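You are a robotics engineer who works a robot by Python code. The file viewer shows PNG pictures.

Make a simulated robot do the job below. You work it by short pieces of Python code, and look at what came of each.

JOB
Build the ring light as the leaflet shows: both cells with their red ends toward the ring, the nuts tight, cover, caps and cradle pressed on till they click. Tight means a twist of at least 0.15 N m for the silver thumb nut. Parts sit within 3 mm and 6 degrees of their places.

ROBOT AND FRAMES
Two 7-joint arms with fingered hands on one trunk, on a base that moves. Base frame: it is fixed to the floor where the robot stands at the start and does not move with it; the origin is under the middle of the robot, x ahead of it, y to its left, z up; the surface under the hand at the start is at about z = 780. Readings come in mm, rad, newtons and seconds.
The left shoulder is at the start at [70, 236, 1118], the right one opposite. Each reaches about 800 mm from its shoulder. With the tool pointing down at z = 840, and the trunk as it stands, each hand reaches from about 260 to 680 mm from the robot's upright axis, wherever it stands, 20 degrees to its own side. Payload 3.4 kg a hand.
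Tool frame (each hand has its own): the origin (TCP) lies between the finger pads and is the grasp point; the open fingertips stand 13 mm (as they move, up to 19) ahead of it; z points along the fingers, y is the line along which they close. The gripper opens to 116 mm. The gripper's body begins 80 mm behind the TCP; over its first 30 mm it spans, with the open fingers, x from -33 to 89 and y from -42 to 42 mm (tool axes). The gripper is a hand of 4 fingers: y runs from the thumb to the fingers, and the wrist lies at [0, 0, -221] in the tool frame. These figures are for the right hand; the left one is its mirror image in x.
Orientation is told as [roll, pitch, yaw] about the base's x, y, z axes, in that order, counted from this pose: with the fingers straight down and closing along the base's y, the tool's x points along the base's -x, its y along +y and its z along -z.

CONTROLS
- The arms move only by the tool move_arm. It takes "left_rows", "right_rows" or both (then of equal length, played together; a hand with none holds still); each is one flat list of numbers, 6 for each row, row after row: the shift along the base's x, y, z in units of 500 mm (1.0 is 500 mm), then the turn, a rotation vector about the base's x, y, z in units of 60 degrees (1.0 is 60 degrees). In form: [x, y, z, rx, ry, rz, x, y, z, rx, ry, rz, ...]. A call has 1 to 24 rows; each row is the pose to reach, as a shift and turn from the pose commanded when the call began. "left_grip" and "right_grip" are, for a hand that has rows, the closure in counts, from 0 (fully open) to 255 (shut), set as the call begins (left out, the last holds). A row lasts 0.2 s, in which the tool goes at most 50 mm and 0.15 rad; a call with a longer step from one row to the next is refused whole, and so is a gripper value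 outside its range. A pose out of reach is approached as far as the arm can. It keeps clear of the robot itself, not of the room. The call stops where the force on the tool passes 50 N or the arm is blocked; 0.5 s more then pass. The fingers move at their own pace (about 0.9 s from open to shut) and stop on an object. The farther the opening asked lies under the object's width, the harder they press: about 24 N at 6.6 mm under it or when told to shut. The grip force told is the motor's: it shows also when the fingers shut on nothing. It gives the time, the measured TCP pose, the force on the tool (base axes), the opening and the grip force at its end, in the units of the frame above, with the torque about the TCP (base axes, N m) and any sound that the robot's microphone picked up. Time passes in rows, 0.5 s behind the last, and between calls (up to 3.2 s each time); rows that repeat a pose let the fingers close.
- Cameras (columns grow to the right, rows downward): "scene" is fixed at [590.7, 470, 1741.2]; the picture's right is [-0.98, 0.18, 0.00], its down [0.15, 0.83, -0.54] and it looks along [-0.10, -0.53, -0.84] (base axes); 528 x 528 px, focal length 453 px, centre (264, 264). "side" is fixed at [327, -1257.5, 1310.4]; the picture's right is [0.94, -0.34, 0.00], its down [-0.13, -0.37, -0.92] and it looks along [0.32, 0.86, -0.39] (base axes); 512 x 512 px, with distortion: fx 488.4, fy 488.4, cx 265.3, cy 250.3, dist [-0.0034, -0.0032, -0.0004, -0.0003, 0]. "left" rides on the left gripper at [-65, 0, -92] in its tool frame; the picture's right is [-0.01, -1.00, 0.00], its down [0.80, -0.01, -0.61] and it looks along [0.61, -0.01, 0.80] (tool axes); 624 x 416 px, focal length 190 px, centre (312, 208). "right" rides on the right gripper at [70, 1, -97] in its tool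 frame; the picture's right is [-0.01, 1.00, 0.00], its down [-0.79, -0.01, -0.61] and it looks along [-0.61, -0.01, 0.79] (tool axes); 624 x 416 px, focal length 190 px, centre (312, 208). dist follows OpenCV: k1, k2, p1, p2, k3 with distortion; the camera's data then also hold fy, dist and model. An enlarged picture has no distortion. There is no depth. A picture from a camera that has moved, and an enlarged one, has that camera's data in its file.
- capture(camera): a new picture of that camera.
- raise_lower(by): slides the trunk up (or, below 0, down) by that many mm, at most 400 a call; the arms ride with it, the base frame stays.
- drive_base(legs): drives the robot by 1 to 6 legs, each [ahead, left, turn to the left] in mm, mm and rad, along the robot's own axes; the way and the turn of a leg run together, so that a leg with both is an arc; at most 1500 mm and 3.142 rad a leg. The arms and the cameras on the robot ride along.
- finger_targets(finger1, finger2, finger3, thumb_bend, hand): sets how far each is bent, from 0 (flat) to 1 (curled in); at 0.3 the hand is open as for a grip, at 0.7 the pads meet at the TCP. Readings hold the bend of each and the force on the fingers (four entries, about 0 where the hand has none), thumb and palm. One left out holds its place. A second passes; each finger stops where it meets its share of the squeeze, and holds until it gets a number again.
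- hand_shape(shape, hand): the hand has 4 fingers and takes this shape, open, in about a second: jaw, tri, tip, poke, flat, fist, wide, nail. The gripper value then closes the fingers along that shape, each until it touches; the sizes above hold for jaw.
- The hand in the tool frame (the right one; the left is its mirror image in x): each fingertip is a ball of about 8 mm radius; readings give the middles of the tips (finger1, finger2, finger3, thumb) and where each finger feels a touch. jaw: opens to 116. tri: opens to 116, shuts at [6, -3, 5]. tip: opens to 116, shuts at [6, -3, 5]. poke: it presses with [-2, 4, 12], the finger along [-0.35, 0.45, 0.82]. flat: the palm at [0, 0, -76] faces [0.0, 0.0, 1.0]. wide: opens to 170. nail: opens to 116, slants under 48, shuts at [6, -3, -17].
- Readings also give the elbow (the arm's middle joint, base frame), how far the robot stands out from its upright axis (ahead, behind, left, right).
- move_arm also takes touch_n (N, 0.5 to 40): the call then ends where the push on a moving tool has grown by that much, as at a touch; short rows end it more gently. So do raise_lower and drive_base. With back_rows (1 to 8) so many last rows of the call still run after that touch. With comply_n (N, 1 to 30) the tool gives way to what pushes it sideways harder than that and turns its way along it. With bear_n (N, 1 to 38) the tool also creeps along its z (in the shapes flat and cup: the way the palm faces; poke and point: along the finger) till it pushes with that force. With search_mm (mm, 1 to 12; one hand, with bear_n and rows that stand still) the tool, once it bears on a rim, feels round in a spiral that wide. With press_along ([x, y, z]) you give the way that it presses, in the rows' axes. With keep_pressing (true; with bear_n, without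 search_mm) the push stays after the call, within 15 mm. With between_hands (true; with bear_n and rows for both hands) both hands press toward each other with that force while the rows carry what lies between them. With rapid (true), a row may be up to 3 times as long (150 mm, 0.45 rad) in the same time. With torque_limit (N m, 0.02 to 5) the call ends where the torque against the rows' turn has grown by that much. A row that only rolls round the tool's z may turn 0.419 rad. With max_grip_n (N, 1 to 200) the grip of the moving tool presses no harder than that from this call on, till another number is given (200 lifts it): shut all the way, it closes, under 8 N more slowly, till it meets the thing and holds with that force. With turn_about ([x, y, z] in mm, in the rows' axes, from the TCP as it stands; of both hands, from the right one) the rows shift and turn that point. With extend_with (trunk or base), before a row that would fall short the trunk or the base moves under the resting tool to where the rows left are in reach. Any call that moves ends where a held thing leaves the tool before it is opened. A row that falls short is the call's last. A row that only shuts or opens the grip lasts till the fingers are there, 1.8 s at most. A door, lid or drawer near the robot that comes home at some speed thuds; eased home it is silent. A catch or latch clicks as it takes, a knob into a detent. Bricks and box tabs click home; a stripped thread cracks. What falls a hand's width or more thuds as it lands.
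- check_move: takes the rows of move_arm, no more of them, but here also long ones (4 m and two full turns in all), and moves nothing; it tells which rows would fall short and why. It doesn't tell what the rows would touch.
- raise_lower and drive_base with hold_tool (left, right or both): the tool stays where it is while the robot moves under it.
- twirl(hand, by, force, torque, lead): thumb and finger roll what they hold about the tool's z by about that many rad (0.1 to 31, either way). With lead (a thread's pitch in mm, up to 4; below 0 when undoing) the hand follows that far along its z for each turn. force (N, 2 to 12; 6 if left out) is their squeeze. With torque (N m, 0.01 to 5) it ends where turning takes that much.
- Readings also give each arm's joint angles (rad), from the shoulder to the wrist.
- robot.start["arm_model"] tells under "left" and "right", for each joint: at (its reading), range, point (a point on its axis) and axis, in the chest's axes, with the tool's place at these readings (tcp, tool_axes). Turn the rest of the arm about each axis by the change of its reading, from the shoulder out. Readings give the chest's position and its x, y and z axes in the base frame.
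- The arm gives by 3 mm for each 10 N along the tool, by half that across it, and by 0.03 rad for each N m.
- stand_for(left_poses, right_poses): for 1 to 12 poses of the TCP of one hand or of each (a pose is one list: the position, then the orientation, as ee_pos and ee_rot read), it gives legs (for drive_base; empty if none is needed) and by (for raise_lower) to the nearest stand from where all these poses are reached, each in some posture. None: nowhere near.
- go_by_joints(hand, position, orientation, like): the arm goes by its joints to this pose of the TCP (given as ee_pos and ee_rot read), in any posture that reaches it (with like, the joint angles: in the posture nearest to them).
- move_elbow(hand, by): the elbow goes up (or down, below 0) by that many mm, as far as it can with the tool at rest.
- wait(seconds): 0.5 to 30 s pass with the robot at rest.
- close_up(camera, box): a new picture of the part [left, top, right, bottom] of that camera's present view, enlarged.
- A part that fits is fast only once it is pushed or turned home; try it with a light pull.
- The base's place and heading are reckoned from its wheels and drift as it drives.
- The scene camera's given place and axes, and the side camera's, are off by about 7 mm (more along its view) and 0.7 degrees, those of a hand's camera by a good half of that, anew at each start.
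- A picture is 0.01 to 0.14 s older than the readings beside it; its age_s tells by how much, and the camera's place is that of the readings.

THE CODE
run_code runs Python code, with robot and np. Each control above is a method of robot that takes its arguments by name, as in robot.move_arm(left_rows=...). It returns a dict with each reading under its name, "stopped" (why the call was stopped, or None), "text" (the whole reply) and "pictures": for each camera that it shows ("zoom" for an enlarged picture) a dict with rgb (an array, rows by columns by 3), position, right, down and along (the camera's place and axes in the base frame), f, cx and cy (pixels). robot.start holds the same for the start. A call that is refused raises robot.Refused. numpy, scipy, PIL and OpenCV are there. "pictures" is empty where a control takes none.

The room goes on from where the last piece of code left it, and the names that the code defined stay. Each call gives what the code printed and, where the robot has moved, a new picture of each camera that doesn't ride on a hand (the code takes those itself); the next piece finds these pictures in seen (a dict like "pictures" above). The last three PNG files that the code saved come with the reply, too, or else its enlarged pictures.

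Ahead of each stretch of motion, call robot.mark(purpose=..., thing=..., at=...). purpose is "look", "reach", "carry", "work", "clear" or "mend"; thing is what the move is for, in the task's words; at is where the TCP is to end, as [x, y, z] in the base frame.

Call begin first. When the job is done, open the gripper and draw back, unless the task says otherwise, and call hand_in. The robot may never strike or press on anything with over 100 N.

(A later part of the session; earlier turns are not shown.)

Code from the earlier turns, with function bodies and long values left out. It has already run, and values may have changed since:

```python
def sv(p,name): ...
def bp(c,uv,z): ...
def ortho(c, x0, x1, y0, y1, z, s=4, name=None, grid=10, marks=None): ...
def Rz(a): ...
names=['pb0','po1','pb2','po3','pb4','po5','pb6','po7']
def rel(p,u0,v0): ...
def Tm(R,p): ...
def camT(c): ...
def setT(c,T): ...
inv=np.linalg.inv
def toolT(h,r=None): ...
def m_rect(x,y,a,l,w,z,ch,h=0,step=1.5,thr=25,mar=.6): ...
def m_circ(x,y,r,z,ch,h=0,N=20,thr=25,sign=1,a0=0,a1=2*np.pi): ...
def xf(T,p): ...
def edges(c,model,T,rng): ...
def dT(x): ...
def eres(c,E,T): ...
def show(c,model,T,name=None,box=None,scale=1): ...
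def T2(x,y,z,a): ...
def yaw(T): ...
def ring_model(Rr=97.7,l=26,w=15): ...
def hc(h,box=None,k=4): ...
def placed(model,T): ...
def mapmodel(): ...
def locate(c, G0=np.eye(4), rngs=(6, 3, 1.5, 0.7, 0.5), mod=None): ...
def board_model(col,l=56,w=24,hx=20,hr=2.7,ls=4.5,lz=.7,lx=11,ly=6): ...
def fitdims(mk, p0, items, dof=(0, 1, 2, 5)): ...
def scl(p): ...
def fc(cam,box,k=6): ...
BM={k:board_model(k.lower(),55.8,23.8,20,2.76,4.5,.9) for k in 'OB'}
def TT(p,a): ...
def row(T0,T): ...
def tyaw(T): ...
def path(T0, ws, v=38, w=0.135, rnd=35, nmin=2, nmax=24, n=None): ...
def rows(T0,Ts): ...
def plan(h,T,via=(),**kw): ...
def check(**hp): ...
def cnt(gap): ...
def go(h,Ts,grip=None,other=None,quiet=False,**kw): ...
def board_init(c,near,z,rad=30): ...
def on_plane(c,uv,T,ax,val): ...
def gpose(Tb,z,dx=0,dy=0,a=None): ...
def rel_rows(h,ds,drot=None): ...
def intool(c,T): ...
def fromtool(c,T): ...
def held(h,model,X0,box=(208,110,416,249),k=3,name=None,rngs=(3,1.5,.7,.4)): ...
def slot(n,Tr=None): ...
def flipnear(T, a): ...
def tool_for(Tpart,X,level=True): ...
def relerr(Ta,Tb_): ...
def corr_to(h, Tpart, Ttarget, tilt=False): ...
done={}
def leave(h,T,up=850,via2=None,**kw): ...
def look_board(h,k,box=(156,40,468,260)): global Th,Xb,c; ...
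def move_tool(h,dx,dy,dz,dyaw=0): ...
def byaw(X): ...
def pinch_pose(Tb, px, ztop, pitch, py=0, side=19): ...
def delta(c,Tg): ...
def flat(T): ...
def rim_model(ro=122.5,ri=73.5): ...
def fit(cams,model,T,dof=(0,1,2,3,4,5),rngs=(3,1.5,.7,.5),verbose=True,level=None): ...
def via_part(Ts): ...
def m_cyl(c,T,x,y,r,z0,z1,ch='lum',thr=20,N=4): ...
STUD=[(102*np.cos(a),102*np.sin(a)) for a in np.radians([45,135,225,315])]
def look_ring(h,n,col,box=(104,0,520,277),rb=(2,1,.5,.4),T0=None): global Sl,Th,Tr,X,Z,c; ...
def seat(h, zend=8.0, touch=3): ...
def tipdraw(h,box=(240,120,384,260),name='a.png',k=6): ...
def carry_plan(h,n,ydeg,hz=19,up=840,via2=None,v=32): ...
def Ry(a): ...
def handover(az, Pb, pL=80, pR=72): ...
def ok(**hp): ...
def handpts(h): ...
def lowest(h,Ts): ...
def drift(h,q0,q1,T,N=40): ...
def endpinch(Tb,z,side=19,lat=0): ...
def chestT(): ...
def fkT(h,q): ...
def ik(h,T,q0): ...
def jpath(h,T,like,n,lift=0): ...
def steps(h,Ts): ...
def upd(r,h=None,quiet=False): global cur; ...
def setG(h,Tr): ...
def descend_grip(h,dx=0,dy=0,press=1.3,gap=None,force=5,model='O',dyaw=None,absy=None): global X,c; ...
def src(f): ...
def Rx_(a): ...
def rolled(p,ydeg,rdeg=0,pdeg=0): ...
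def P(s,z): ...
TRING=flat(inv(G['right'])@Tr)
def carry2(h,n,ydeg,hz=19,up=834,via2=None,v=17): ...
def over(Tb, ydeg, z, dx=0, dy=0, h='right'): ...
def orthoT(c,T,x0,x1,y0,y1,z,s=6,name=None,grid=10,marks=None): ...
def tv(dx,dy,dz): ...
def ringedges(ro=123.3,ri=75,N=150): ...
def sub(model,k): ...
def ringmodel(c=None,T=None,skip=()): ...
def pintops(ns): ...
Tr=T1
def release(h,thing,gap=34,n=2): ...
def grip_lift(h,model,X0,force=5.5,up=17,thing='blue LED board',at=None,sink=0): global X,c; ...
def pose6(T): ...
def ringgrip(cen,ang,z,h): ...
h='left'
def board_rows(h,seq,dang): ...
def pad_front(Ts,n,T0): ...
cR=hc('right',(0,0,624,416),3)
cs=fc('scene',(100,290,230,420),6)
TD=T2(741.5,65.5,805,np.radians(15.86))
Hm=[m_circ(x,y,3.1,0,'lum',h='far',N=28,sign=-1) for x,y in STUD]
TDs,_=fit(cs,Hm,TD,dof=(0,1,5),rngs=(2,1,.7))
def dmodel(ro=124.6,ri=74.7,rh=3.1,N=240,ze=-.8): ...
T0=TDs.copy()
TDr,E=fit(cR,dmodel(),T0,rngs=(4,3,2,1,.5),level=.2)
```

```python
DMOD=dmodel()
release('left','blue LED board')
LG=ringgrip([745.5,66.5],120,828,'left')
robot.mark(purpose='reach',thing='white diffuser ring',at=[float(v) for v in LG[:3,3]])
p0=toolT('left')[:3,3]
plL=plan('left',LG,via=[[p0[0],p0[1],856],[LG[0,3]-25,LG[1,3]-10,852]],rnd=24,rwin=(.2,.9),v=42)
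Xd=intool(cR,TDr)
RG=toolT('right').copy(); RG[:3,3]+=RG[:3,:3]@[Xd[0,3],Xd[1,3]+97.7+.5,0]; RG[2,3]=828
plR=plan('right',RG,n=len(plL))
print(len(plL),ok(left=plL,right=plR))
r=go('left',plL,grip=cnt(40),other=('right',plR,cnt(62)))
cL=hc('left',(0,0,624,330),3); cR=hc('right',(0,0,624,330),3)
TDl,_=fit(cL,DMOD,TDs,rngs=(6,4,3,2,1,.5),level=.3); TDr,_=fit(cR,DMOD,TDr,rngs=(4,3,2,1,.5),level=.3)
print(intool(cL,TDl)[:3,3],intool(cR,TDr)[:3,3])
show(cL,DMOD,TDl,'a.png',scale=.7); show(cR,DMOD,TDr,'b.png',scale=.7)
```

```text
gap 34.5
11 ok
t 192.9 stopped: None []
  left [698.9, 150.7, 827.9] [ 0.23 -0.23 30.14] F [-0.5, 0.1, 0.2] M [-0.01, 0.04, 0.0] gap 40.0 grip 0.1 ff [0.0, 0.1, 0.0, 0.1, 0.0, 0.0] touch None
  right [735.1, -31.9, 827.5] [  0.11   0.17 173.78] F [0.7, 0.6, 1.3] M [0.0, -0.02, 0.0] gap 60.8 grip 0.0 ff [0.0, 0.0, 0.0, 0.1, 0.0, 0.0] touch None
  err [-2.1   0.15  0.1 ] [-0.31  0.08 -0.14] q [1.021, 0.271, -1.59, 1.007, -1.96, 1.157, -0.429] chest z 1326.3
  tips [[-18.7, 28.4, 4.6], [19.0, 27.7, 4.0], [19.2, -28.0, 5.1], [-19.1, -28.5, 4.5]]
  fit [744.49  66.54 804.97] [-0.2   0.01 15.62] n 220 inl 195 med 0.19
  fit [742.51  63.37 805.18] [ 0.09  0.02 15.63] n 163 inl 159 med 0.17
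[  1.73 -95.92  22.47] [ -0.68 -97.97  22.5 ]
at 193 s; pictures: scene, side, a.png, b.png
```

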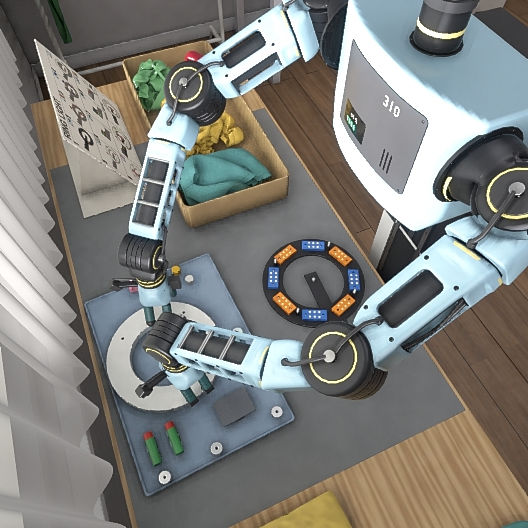

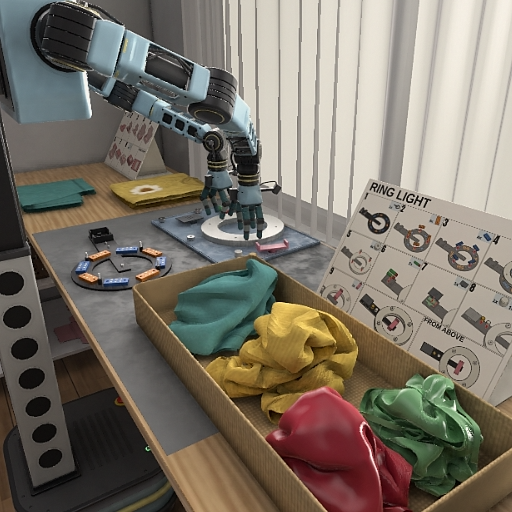

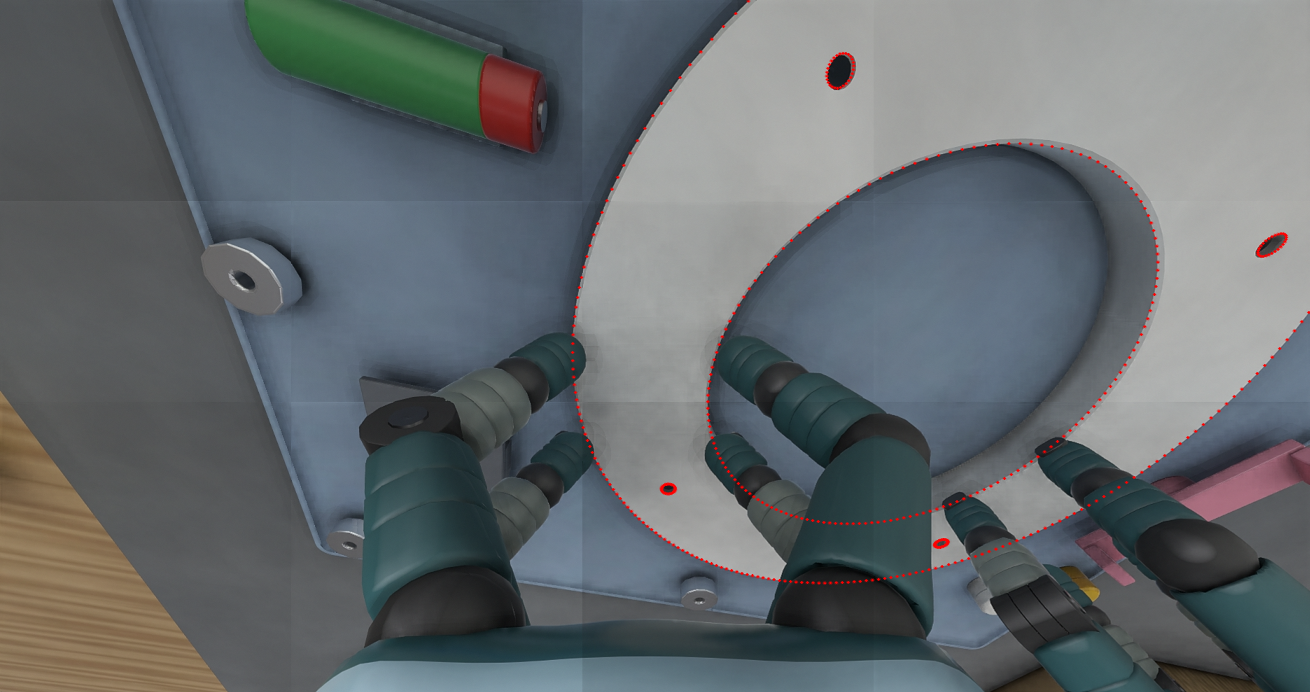

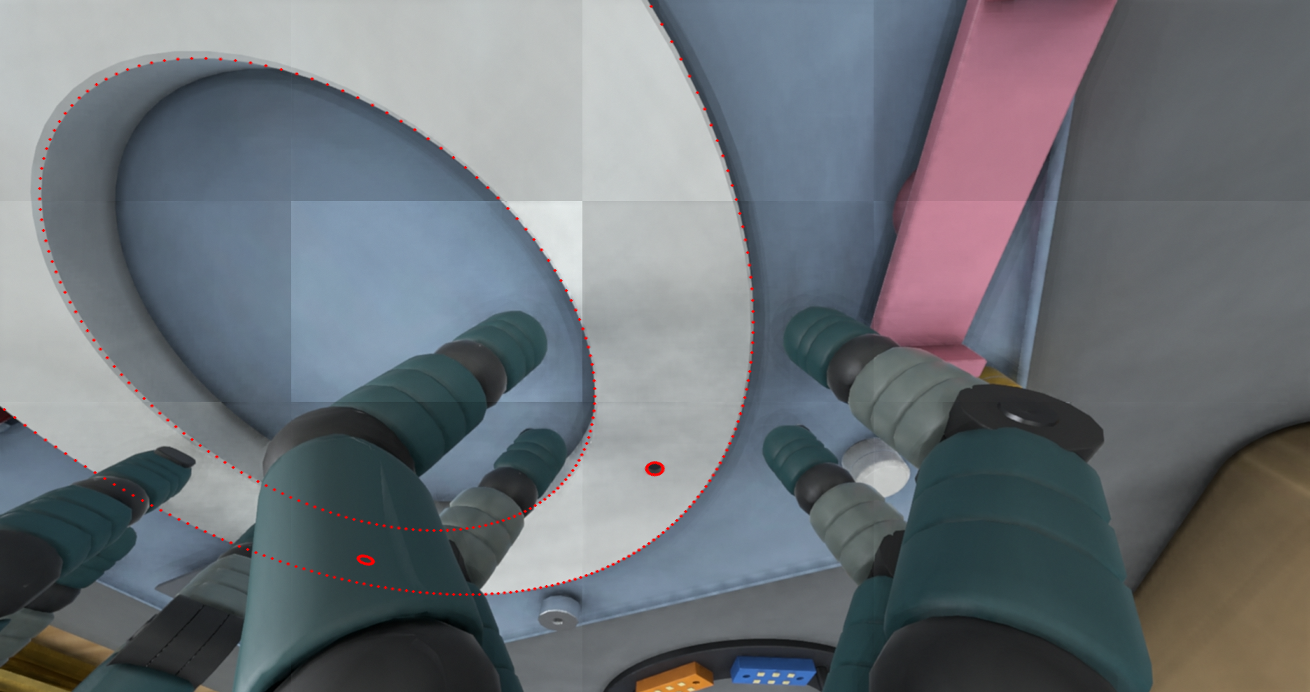

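```python
cr=fc('scene',(255,230,385,395),6)
T0=TRING.copy(); m=ringedges(124.1,75.25,220)
for x,y in STUD: m+=m_cyl(cr,TRING,x,y,2.5,18,27,N=8)
for n in('po1','po3','po5','po7'): m+=sub(placed(BM['O'],done[n]),2)
Trs,_=fit(cr,m,TRING,dof=(0,1,5),rngs=(3,1.5,.7))
mm=[]
for n in names:
    T,_=fit(cr,BM[n[1].upper()],Trs@done[n],dof=(0,1,5),rngs=(2,1,.7),verbose=False); Zr=inv(Trs@slot(n,np.eye(4)))@T; print(n,Zr[:3,3],np.degrees(yaw(Zr)).round(1)); done[n]=inv(Trs)@T; mm+=placed(BM[n[1].upper()],T)
unsure=set(); TRING_S=Trs.copy()
sv(cr,'a.png'); ortho(cr,240,520,-200,100,793.4,3.5,'b.png',20)
```

```text
fit [376.95 -61.06 784.9 ] [ 0.    0.   99.53] n 527 inl 447 med 0.32
pb0 [0.11 0.46 8.5 ] 0.4
po1 [-0.28 -0.55  8.5 ] -0.6
pb2 [0.79 0.17 8.5 ] 0.3
po3 [ 0.81 -0.7   8.54] -0.2
pb4 [-0.67 -0.49  8.5 ] -0.5
po5 [0.78 0.27 8.5 ] 0.5
pb6 [0.82 0.22 8.5 ] 0.3
po7 [-0.26  0.63  8.5 ] -0.2
at 193 s; pictures: a.png, b.png
```

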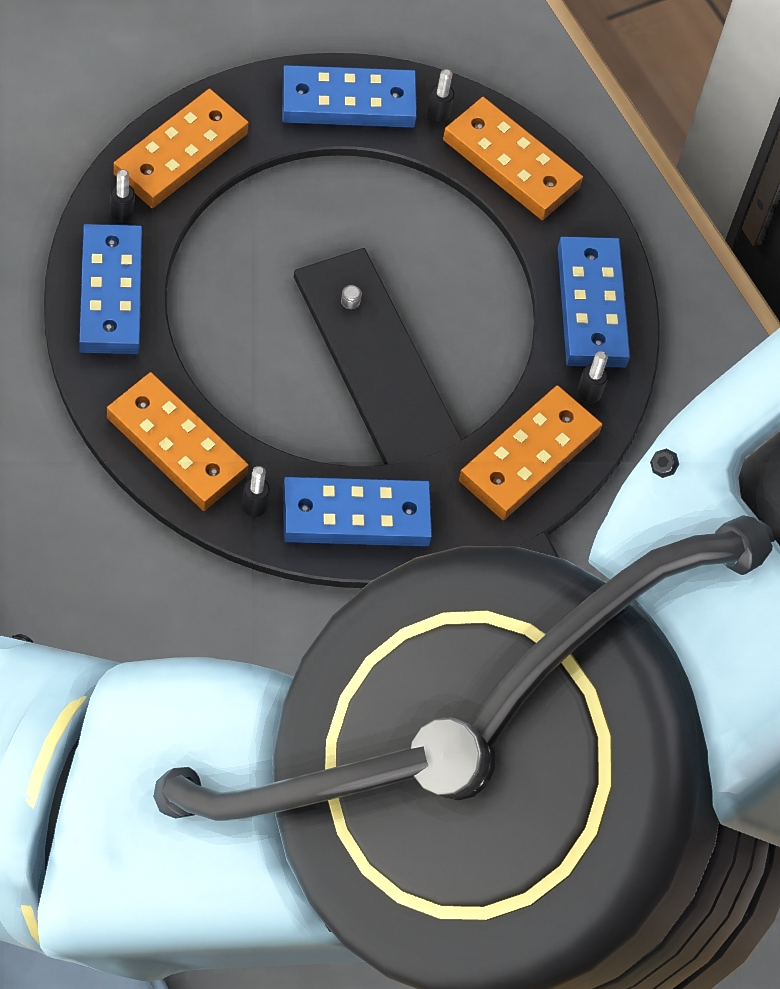

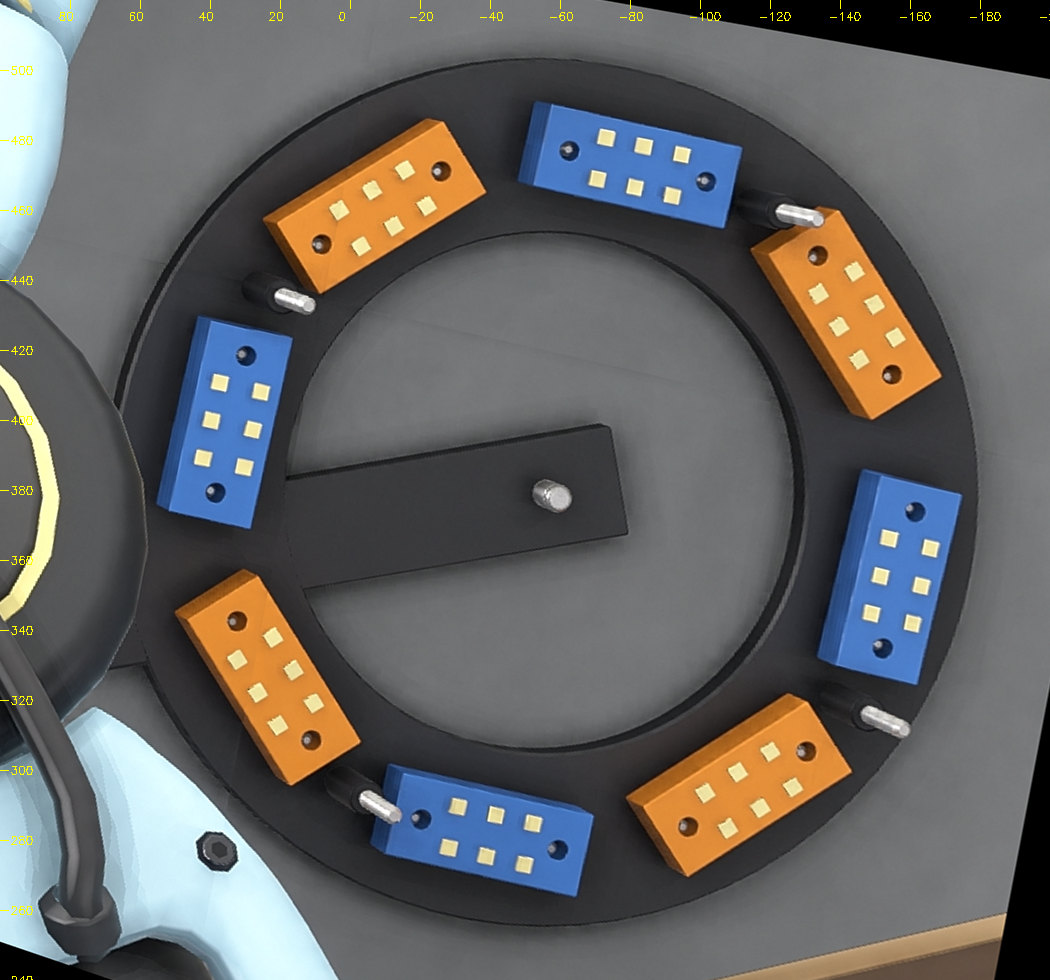

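```python
XL=intool(cL,TDl); XR=intool(cR,TDr)
def tvh(h,dx,dy,dz):
    d=toolT(h)[:3,:3]@[dx,dy,0]; d[2]=dz; return d
dL=tvh('left',XL[0,3],XL[1,3]+97.6,-(XL[2,3]+1.7)); dR=tvh('right',XR[0,3],XR[1,3]+98.2,-(XR[2,3]+1.7))
plL=rel_rows('left',[dL*[.6,.6,.05],dL*[1,1,.3],dL*[1,1,.65],dL*[1,1,.9],dL]); plR=rel_rows('right',[dR*[.6,.6,.05],dR*[1,1,.3],dR*[1,1,.65],dR*[1,1,.9],dR])
# the carry, as a check only
TD0=T2(744,66,805,np.radians(15.7)); 
def carry_both(TL,TR,TD0,TD1,via,**kw):
    ps=path(TD0,dict(T=TD1,via=via),**kw); return [p@inv(TD0)@TL for p in ps],[p@inv(TD0)@TR for p in ps]
TD1=T2(TRING[0,3],TRING[1,3],836,yaw(TRING)-np.pi/2)
a_,b_=carry_both(plL[-1],plR[-1],TD0,TD1,[[744,66,850],[TD1[0,3],TD1[1,3],850]],v=35)
a_.append(a_[-1].copy()); b_.append(b_[-1].copy()); a_[-1][2,3]-=34; b_[-1][2,3]-=34
print(len(a_),ok(left=plL[-1:]+a_,right=plR[-1:]+b_), a_[-1][:3,3],b_[-1][:3,3])
```

```text
16 ok [337.69  28.21 800.73] [ 355.51 -158.14  800.3 ]
at 193 s; pictures: scene, side
```

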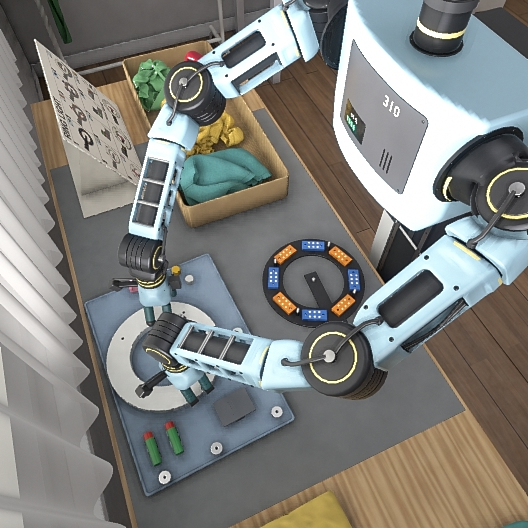

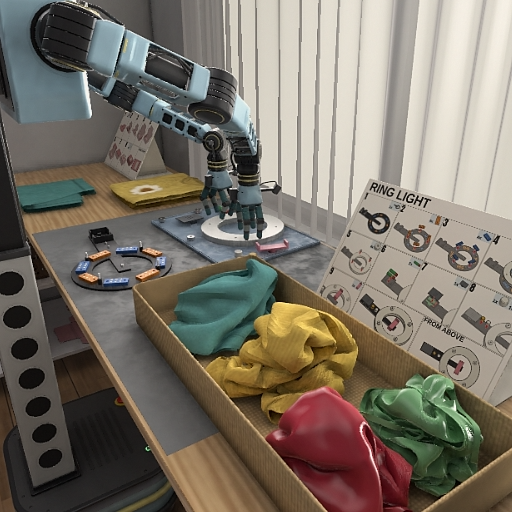

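```python
robot.mark(purpose='reach',thing='white diffuser ring',at=[float(v) for v in plL[-1][:3,3]])
r=go('left',plL,grip=cnt(61),other=('right',plR,None))
def look_diff(rngs=(3,2,1,.5),XL0=None,XR0=None,names=('a.png','b.png')):
    global cL,cR,TDl,TDr,XL,XR
    cL=hc('left',(0,0,624,330),3); cR=hc('right',(0,0,624,330),3)
    TDl,_=fit(cL,DMOD,TDl if XL0 is None else fromtool(cL,XL0),rngs=rngs); TDr,_=fit(cR,DMOD,TDr if XR0 is None else fromtool(cR,XR0),rngs=rngs)
    XL=intool(cL,TDl); XR=intool(cR,TDr); print(XL[:3,3],XR[:3,3])
    show(cL,DMOD,TDl,names[0],scale=.7); show(cR,DMOD,TDr,names[1],scale=.7)
look_diff()
```

```text
t 194.4 stopped: None []
  left [694.8, 150.5, 804.5] [ 0.17 -0.23 29.97] F [-0.5, 0.5, -0.1] M [0.0, 0.0, 0.01] gap 59.9 grip 0.1 ff [0.0, 0.0, 0.0, 0.0, 0.0, 0.0] touch None
  right [733.8, -29.5, 801.4] [  0.11   0.17 173.78] F [-0.6, 0.5, 0.3] M [0.01, 0.03, -0.04] gap 60.8 grip 0.1 ff [0.0, 0.1, 0.1, 0.0, 0.0, 0.1] touch None
  err [ 1.76  0.79 -0.77] [0.05 0.03 0.17] q [0.983, 0.222, -1.599, 0.904, -1.963, 1.103, -0.471] chest z 1326.3
  tips [[-19.3, 38.6, 5.5], [19.6, 37.9, 4.6], [19.0, -38.2, 4.6], [-19.4, -38.2, 4.1]]
  fit [744.39  68.2  805.53] [-0.28  0.05 15.63] n 189 inl 160 med 0.19
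  fit [742.65  64.61 805.36] [ 0.08  0.09 15.66] n 140 inl 132 med 0.22
[ -0.37 -97.28  -2.28] [  0.52 -97.22  -2.33]
at 194 s; pictures: scene, side, a.png, b.png
```

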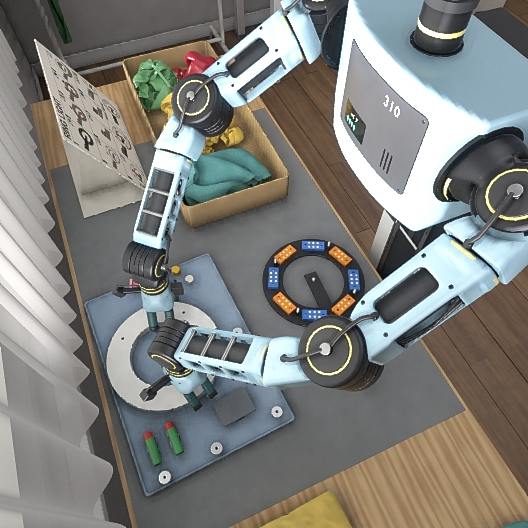

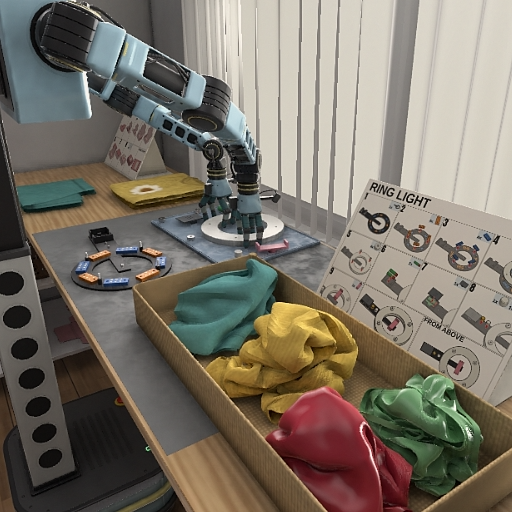

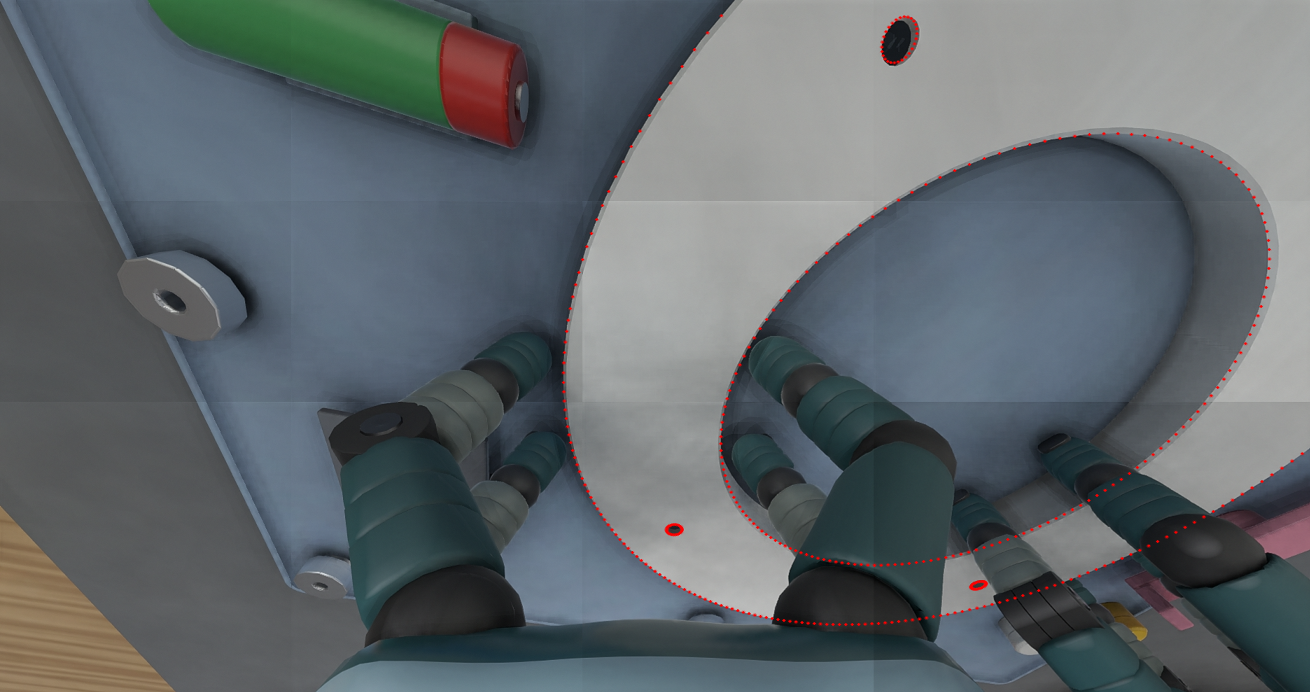

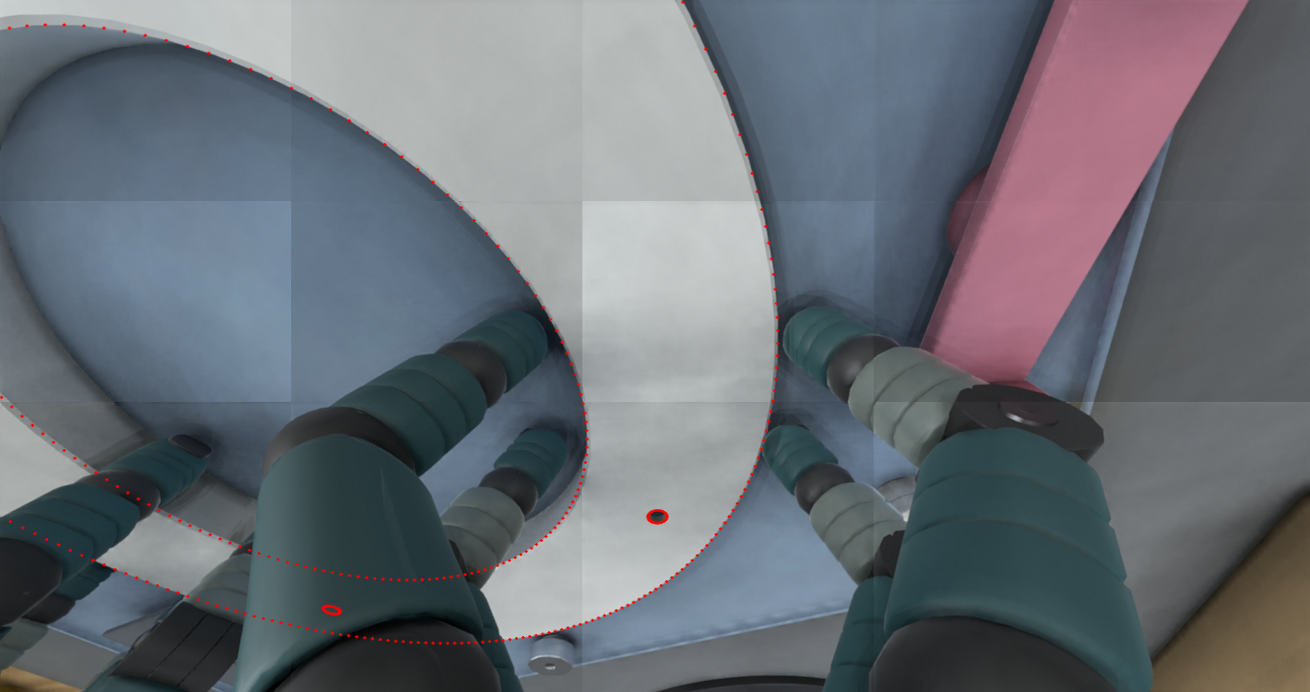

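```python
r=go('left',rel_rows('left',[[0,0,0]]*3),grip=255,other=('right',rel_rows('right',[[0,0,0]]*3),255),max_grip_n=8)
robot.mark(purpose='carry',thing='white diffuser ring',at=[338.,28.,802.])
up=[[0,0,3],[0,0,10],[0,0,19],[0,0,24]]
r=go('left',rel_rows('left',up),other=('right',rel_rows('right',up),None))
look_diff(XL0=XL,XR0=XR)
```

```text
t 196.3 stopped: None []
  left [694.8, 150.5, 804.3] [ 0.23 -0.17 30.14] F [0.4, 0.0, 0.3] M [-0.04, -0.03, 0.05] gap 46.4 grip 8.5 ff [6.6, 7.2, 7.1, 0.0, 6.4, 0.0] touch [[-18.0, 24.9, 5.1], [16.6, 25.9, 3.6], [19.7, -26.0, 4.3], [-20.9, -24.9, 3.8]]
  right [733.8, -29.6, 801.2] [  0.11   0.17 173.78] F [0.6, 0.4, 1.0] M [-0.01, 0.0, 0.01] gap 46.2 grip 8.6 ff [6.9, 7.0, 6.7, 0.0, 7.2, 0.0] touch [[17.3, 25.7, 4.8], [-18.2, 25.6, 4.6], [-20.7, -25.0, 4.6], [19.5, -25.3, 3.5]]
  err [0.  0.  0.2] [-0.02 -0.08 -0.17] q [0.981, 0.223, -1.599, 0.904, -1.965, 1.103, -0.469] chest z 1326.2
  tips [[-18.7, 30.9, 5.2], [19.3, 31.5, 4.5], [19.3, -32.9, 3.4], [-18.9, -30.0, 4.1]]
t 197.7 stopped: None []
  left [695.0, 149.5, 827.0] [ 0.11 -0.17 30.19] F [0.3, 2.5, -0.8] M [-0.05, 0.01, 0.16] gap 46.0 grip 8.3 ff [7.3, 7.2, 7.8, 0.1, 6.1, 0.0] touch [[-17.9, 25.6, 5.3], [16.6, 25.9, 4.8], [19.8, -26.6, 5.3], [-20.0, -25.1, 4.6]]
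  right [736.5, -29.4, 826.6] [  0.17   0.06 173.89] F [-0.4, -0.6, -0.9] M [-0.05, 0.05, 0.09] gap 46.6 grip 8.0 ff [7.1, 7.7, 6.1, 0.1, 7.4, 0.1] touch [[17.4, 26.1, 4.0], [-17.8, 26.5, 4.7], [-20.5, -25.1, 5.1], [20.0, -25.1, 4.6]]
  err [-0.2  1.   1.3] [ 0.1   0.06 -0.06] q [1.019, 0.283, -1.593, 1.028, -1.965, 1.155, -0.415] chest z 1326.2
  tips [[-18.7, 30.9, 5.2], [19.3, 31.5, 4.5], [19.3, -32.6, 4.6], [-18.9, -30.0, 4.1]]
  fit [744.81  67.63 828.35] [-0.32  0.21 15.95] n 180 inl 133 med 0.29
  fit [743.68  64.67 829.  ] [ 0.09  0.25 16.01] n 133 inl 113 med 0.3
[ -0.89 -96.7   -2.64] [ -0.17 -97.59  -2.41]
at 198 s; pictures: scene, side, a.png, b.png
```

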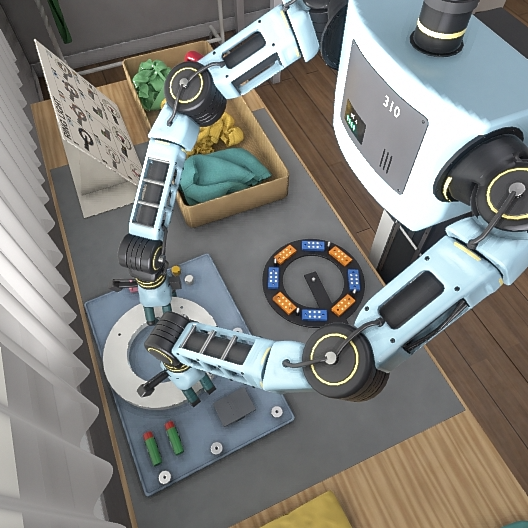

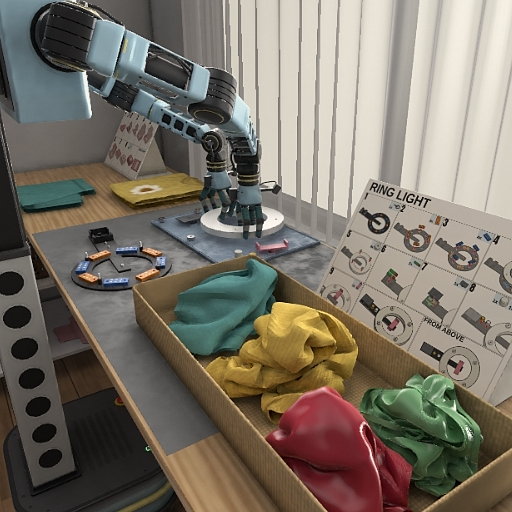

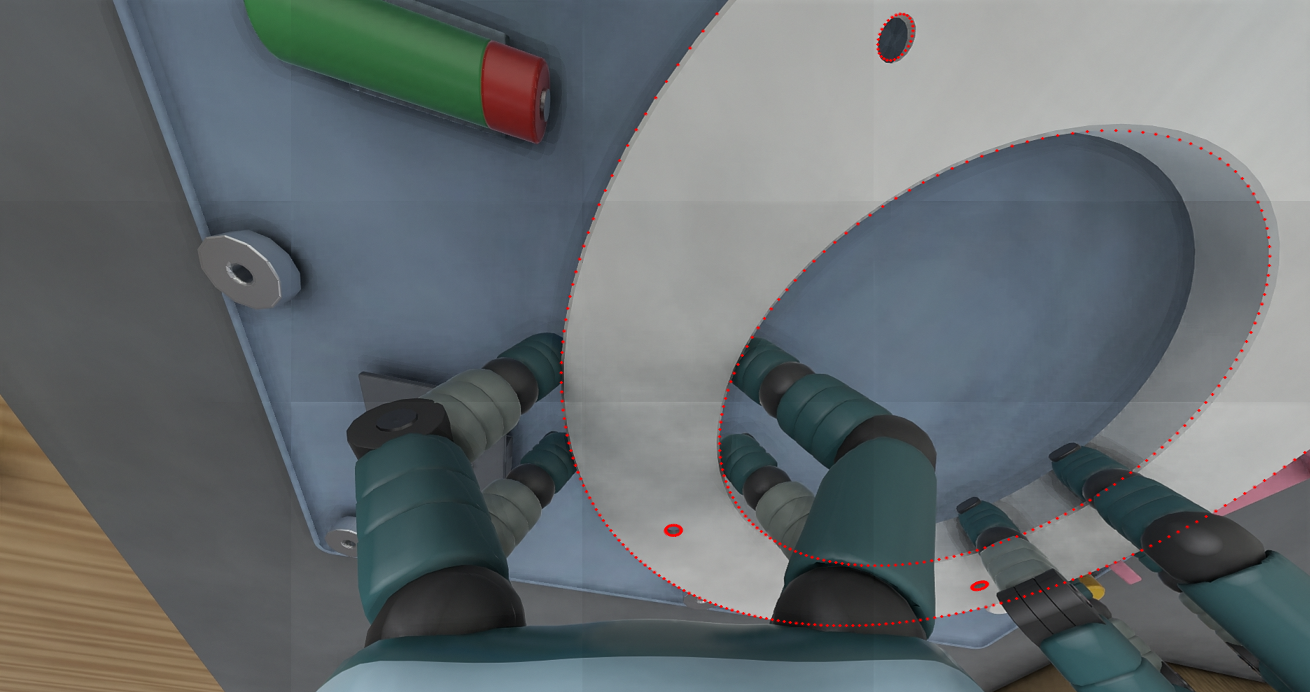

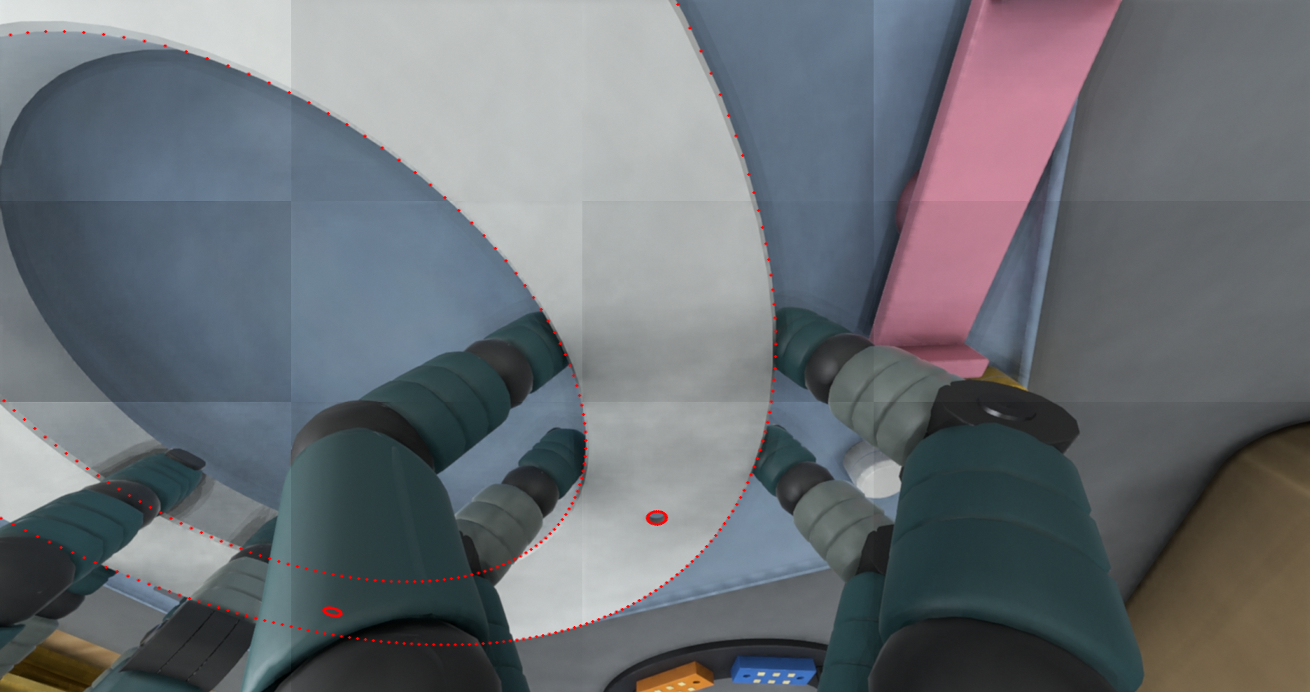

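```python
TD0=T2(744.6,66.8,828.6,np.radians(15.97))
TD1=T2(TRING_S[0,3]+.3,TRING_S[1,3]+.3,836,yaw(TRING_S)-np.pi/2)
u=(TD1[:3,3]-TD0[:3,3])*[1,1,0]; u/=np.linalg.norm(u)
a_,b_=carry_both(toolT('left'),toolT('right'),TD0,TD1,[TD0[:3,3]+u*25+[0,0,15],TD1[:3,3]-u*15+[0,0,7]],v=24,rnd=20)
print(len(a_),ok(left=a_,right=b_))
r=go('left',a_,other=('right',b_,None))
look_diff(XL0=XL,XR0=XR)
```

```text
19 ok
t 202.7 stopped: None []
  left [337.2, 27.8, 835.8] [ 0.   -0.34 23.72] F [-0.4, 1.5, -0.7] M [-0.01, 0.01, 0.0] gap 46.0 grip 7.7 ff [7.1, 7.9, 7.3, 0.0, 6.5, 0.1] touch [[-18.4, 25.8, 4.5], [16.6, 25.8, 4.4], [21.0, -26.4, 4.9], [-20.1, -24.8, 4.4]]
  right [355.9, -156.1, 835.3] [  0.4    0.   167.48] F [0.0, -3.2, -1.5] M [0.04, 0.01, -0.05] gap 46.5 grip 8.6 ff [7.8, 7.6, 7.2, 0.0, 6.8, 0.0] touch [[18.1, 26.2, 5.1], [-17.9, 25.8, 4.8], [-20.0, -25.9, 5.4], [19.5, -25.3, 4.3]]
  err [ 0.03 -0.82 -1.4 ] [0.04 0.2  0.04] q [0.693, 0.473, -2.002, 2.145, -2.695, 1.454, 0.572] chest z 1324.0
  tips [[-18.7, 30.9, 5.2], [19.3, 31.5, 4.5], [19.3, -32.6, 4.6], [-18.9, -30.0, 4.1]]
  fit [375.33 -60.59 837.08] [-0.58  0.55  9.34] n 187 inl 133 med 0.27
  fit [373.68 -63.15 837.37] [-0.09  0.49  9.56] n 136 inl 116 med 0.31
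[ -0.86 -96.87  -2.51] [ -0.03 -97.91  -2.18]
at 203 s; pictures: scene, side, a.png, b.png
```

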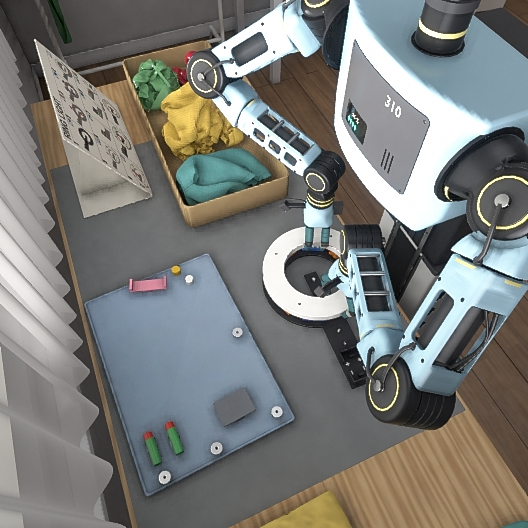

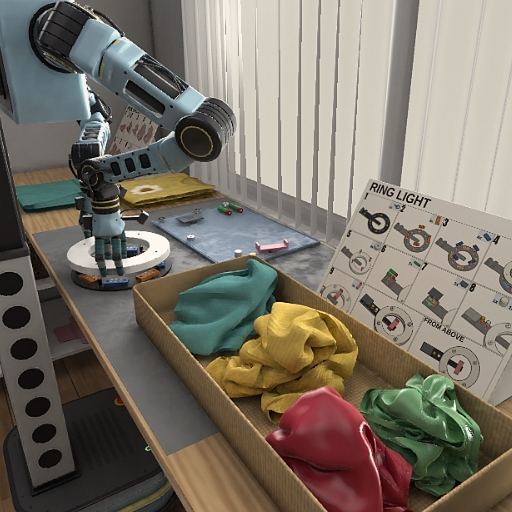

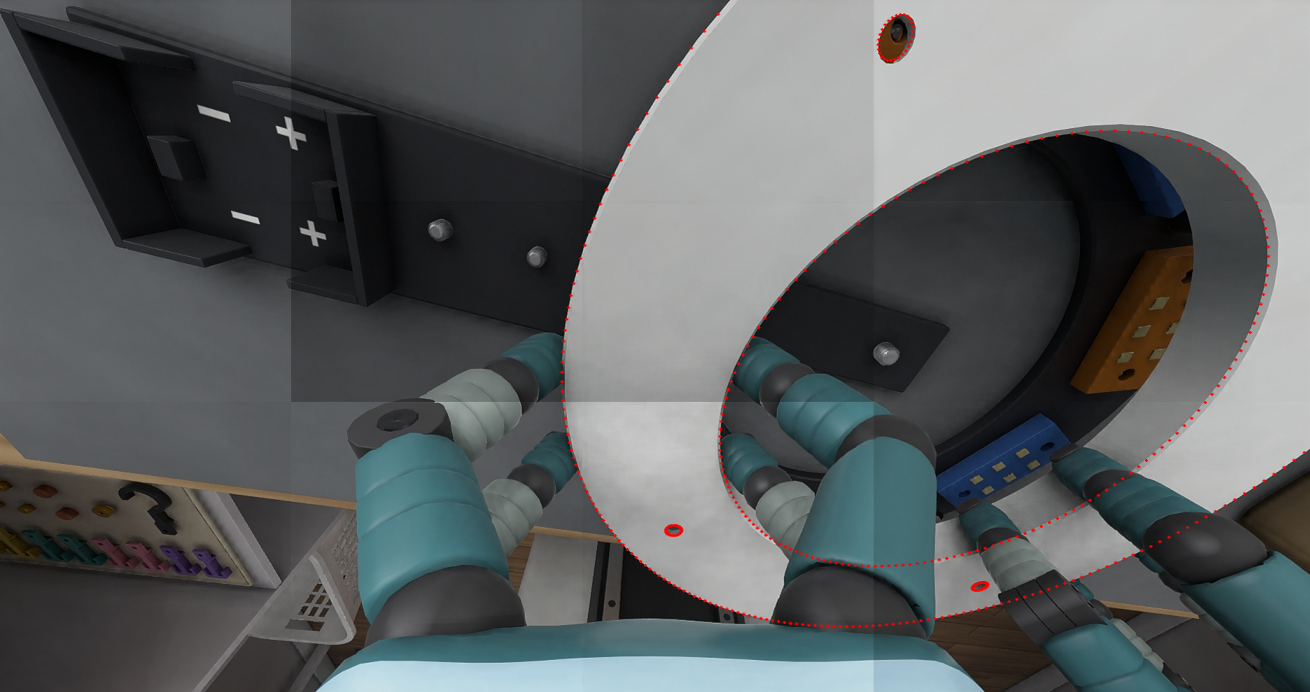

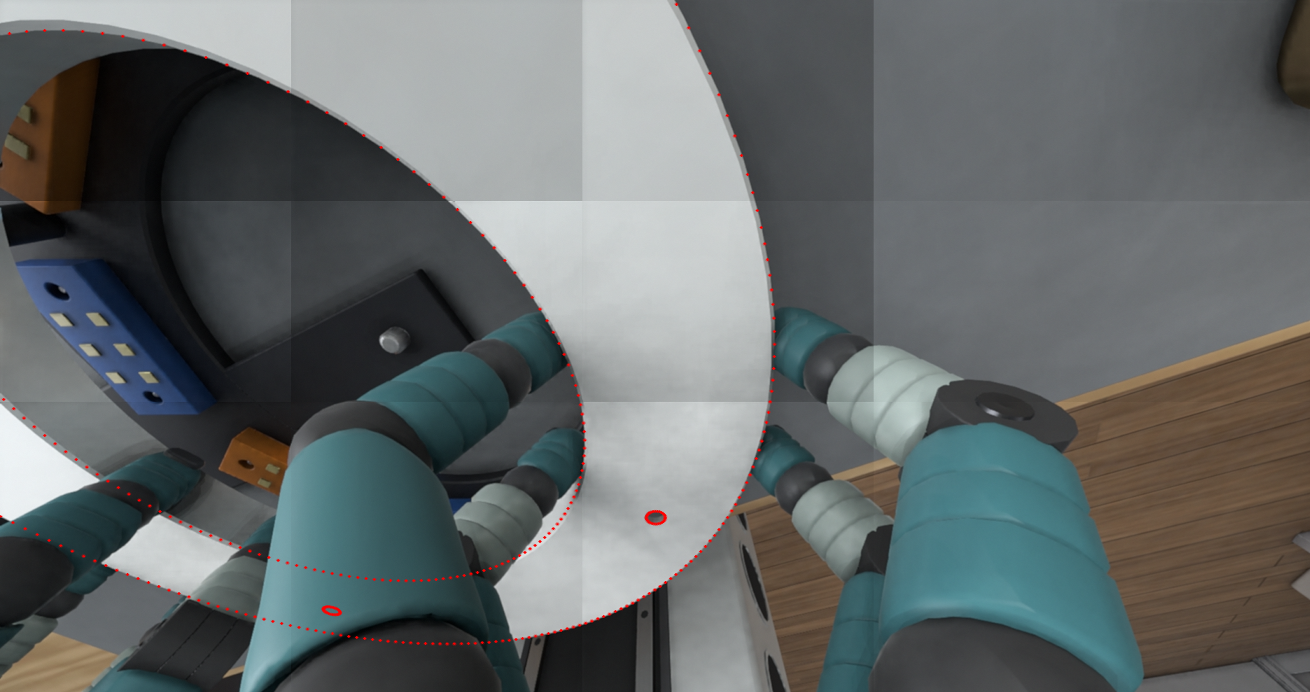

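```python
def visible(c,model,T,TD,mar=1.5):
    o=xf(inv(TD),c['position']); out=[]
    for g in model:
        P=xf(inv(TD)@T,g['p']); keep=np.ones(len(P),bool)
        for z in np.linspace(-17.6,0,5):
            t=(z-o[2])/(P[:,2]-o[2]); Q=o+t[:,None]*(P-o); R_=np.hypot(Q[:,0],Q[:,1]); keep&=~((t<1)&(R_>74.7-mar)&(R_<124.6+mar))
        if keep.sum():
            g2={**g,'p':g['p'][keep],'n':g['n'][keep]}
            if 't' in g: g2['t']=g['t'][keep]
            out.append(g2)
    return out
def basemodel(c,T):
    m=[]
    for n,Tb in done.items(): m+=placed(BM[n[1].upper()],Tb)
    m+=m_cyl(c,T,0,0,4.2,1.5,4.5,N=6,thr=10)
    return m
TrL,E=fit(cL,visible(cL,basemodel(cL,TRING_S),TRING_S,TDl),TRING_S,rngs=(4,3,2,1,.5),level=.2)
T0=TRING_S.copy(); T0[:2,3]+=[-1,-2.5]
TrR,E=fit(cR,visible(cR,basemodel(cR,T0),T0,TDr),T0,rngs=(4,3,2,1,.5),level=.2)
Q=T2(0,0,0,-np.pi/2)
ZL=relerr(TrL@Q,TDl); ZR=relerr(TrR@Q,TDr)
show(cL,visible(cL,basemodel(cL,TrL),TrL,TDl)+[m_circ(0,0,3,6.2,'lum'),m_circ(144,0,2,6.2,'lum'),m_circ(177,0,2,6.2,'lum')],TrL,'a.png',scale=.85)
show(cR,visible(cR,basemodel(cR,TrR),TrR,TDr)+[m_circ(0,0,3,6.2,'lum')],TrR,'b.png',box=(0,0,900,800),scale=1.3)
orthoT(cL,TrL,120,280,-50,50,0,7,'c.png')
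```

```text
fit [376.46 -61.27 784.21] [ 0.06  0.18 99.27] n 227 inl 205 med 0.33
  fit [374.9  -62.85 784.78] [ 0.09  0.13 99.4 ] n 218 inl 197 med 0.26
  rel [-1.07  0.69 52.86] [-0.4   0.49  0.08]
  rel [-1.33 -0.22 52.59] [0.03 0.4  0.17]
at 203 s; pictures: a.png, b.png, c.png
```

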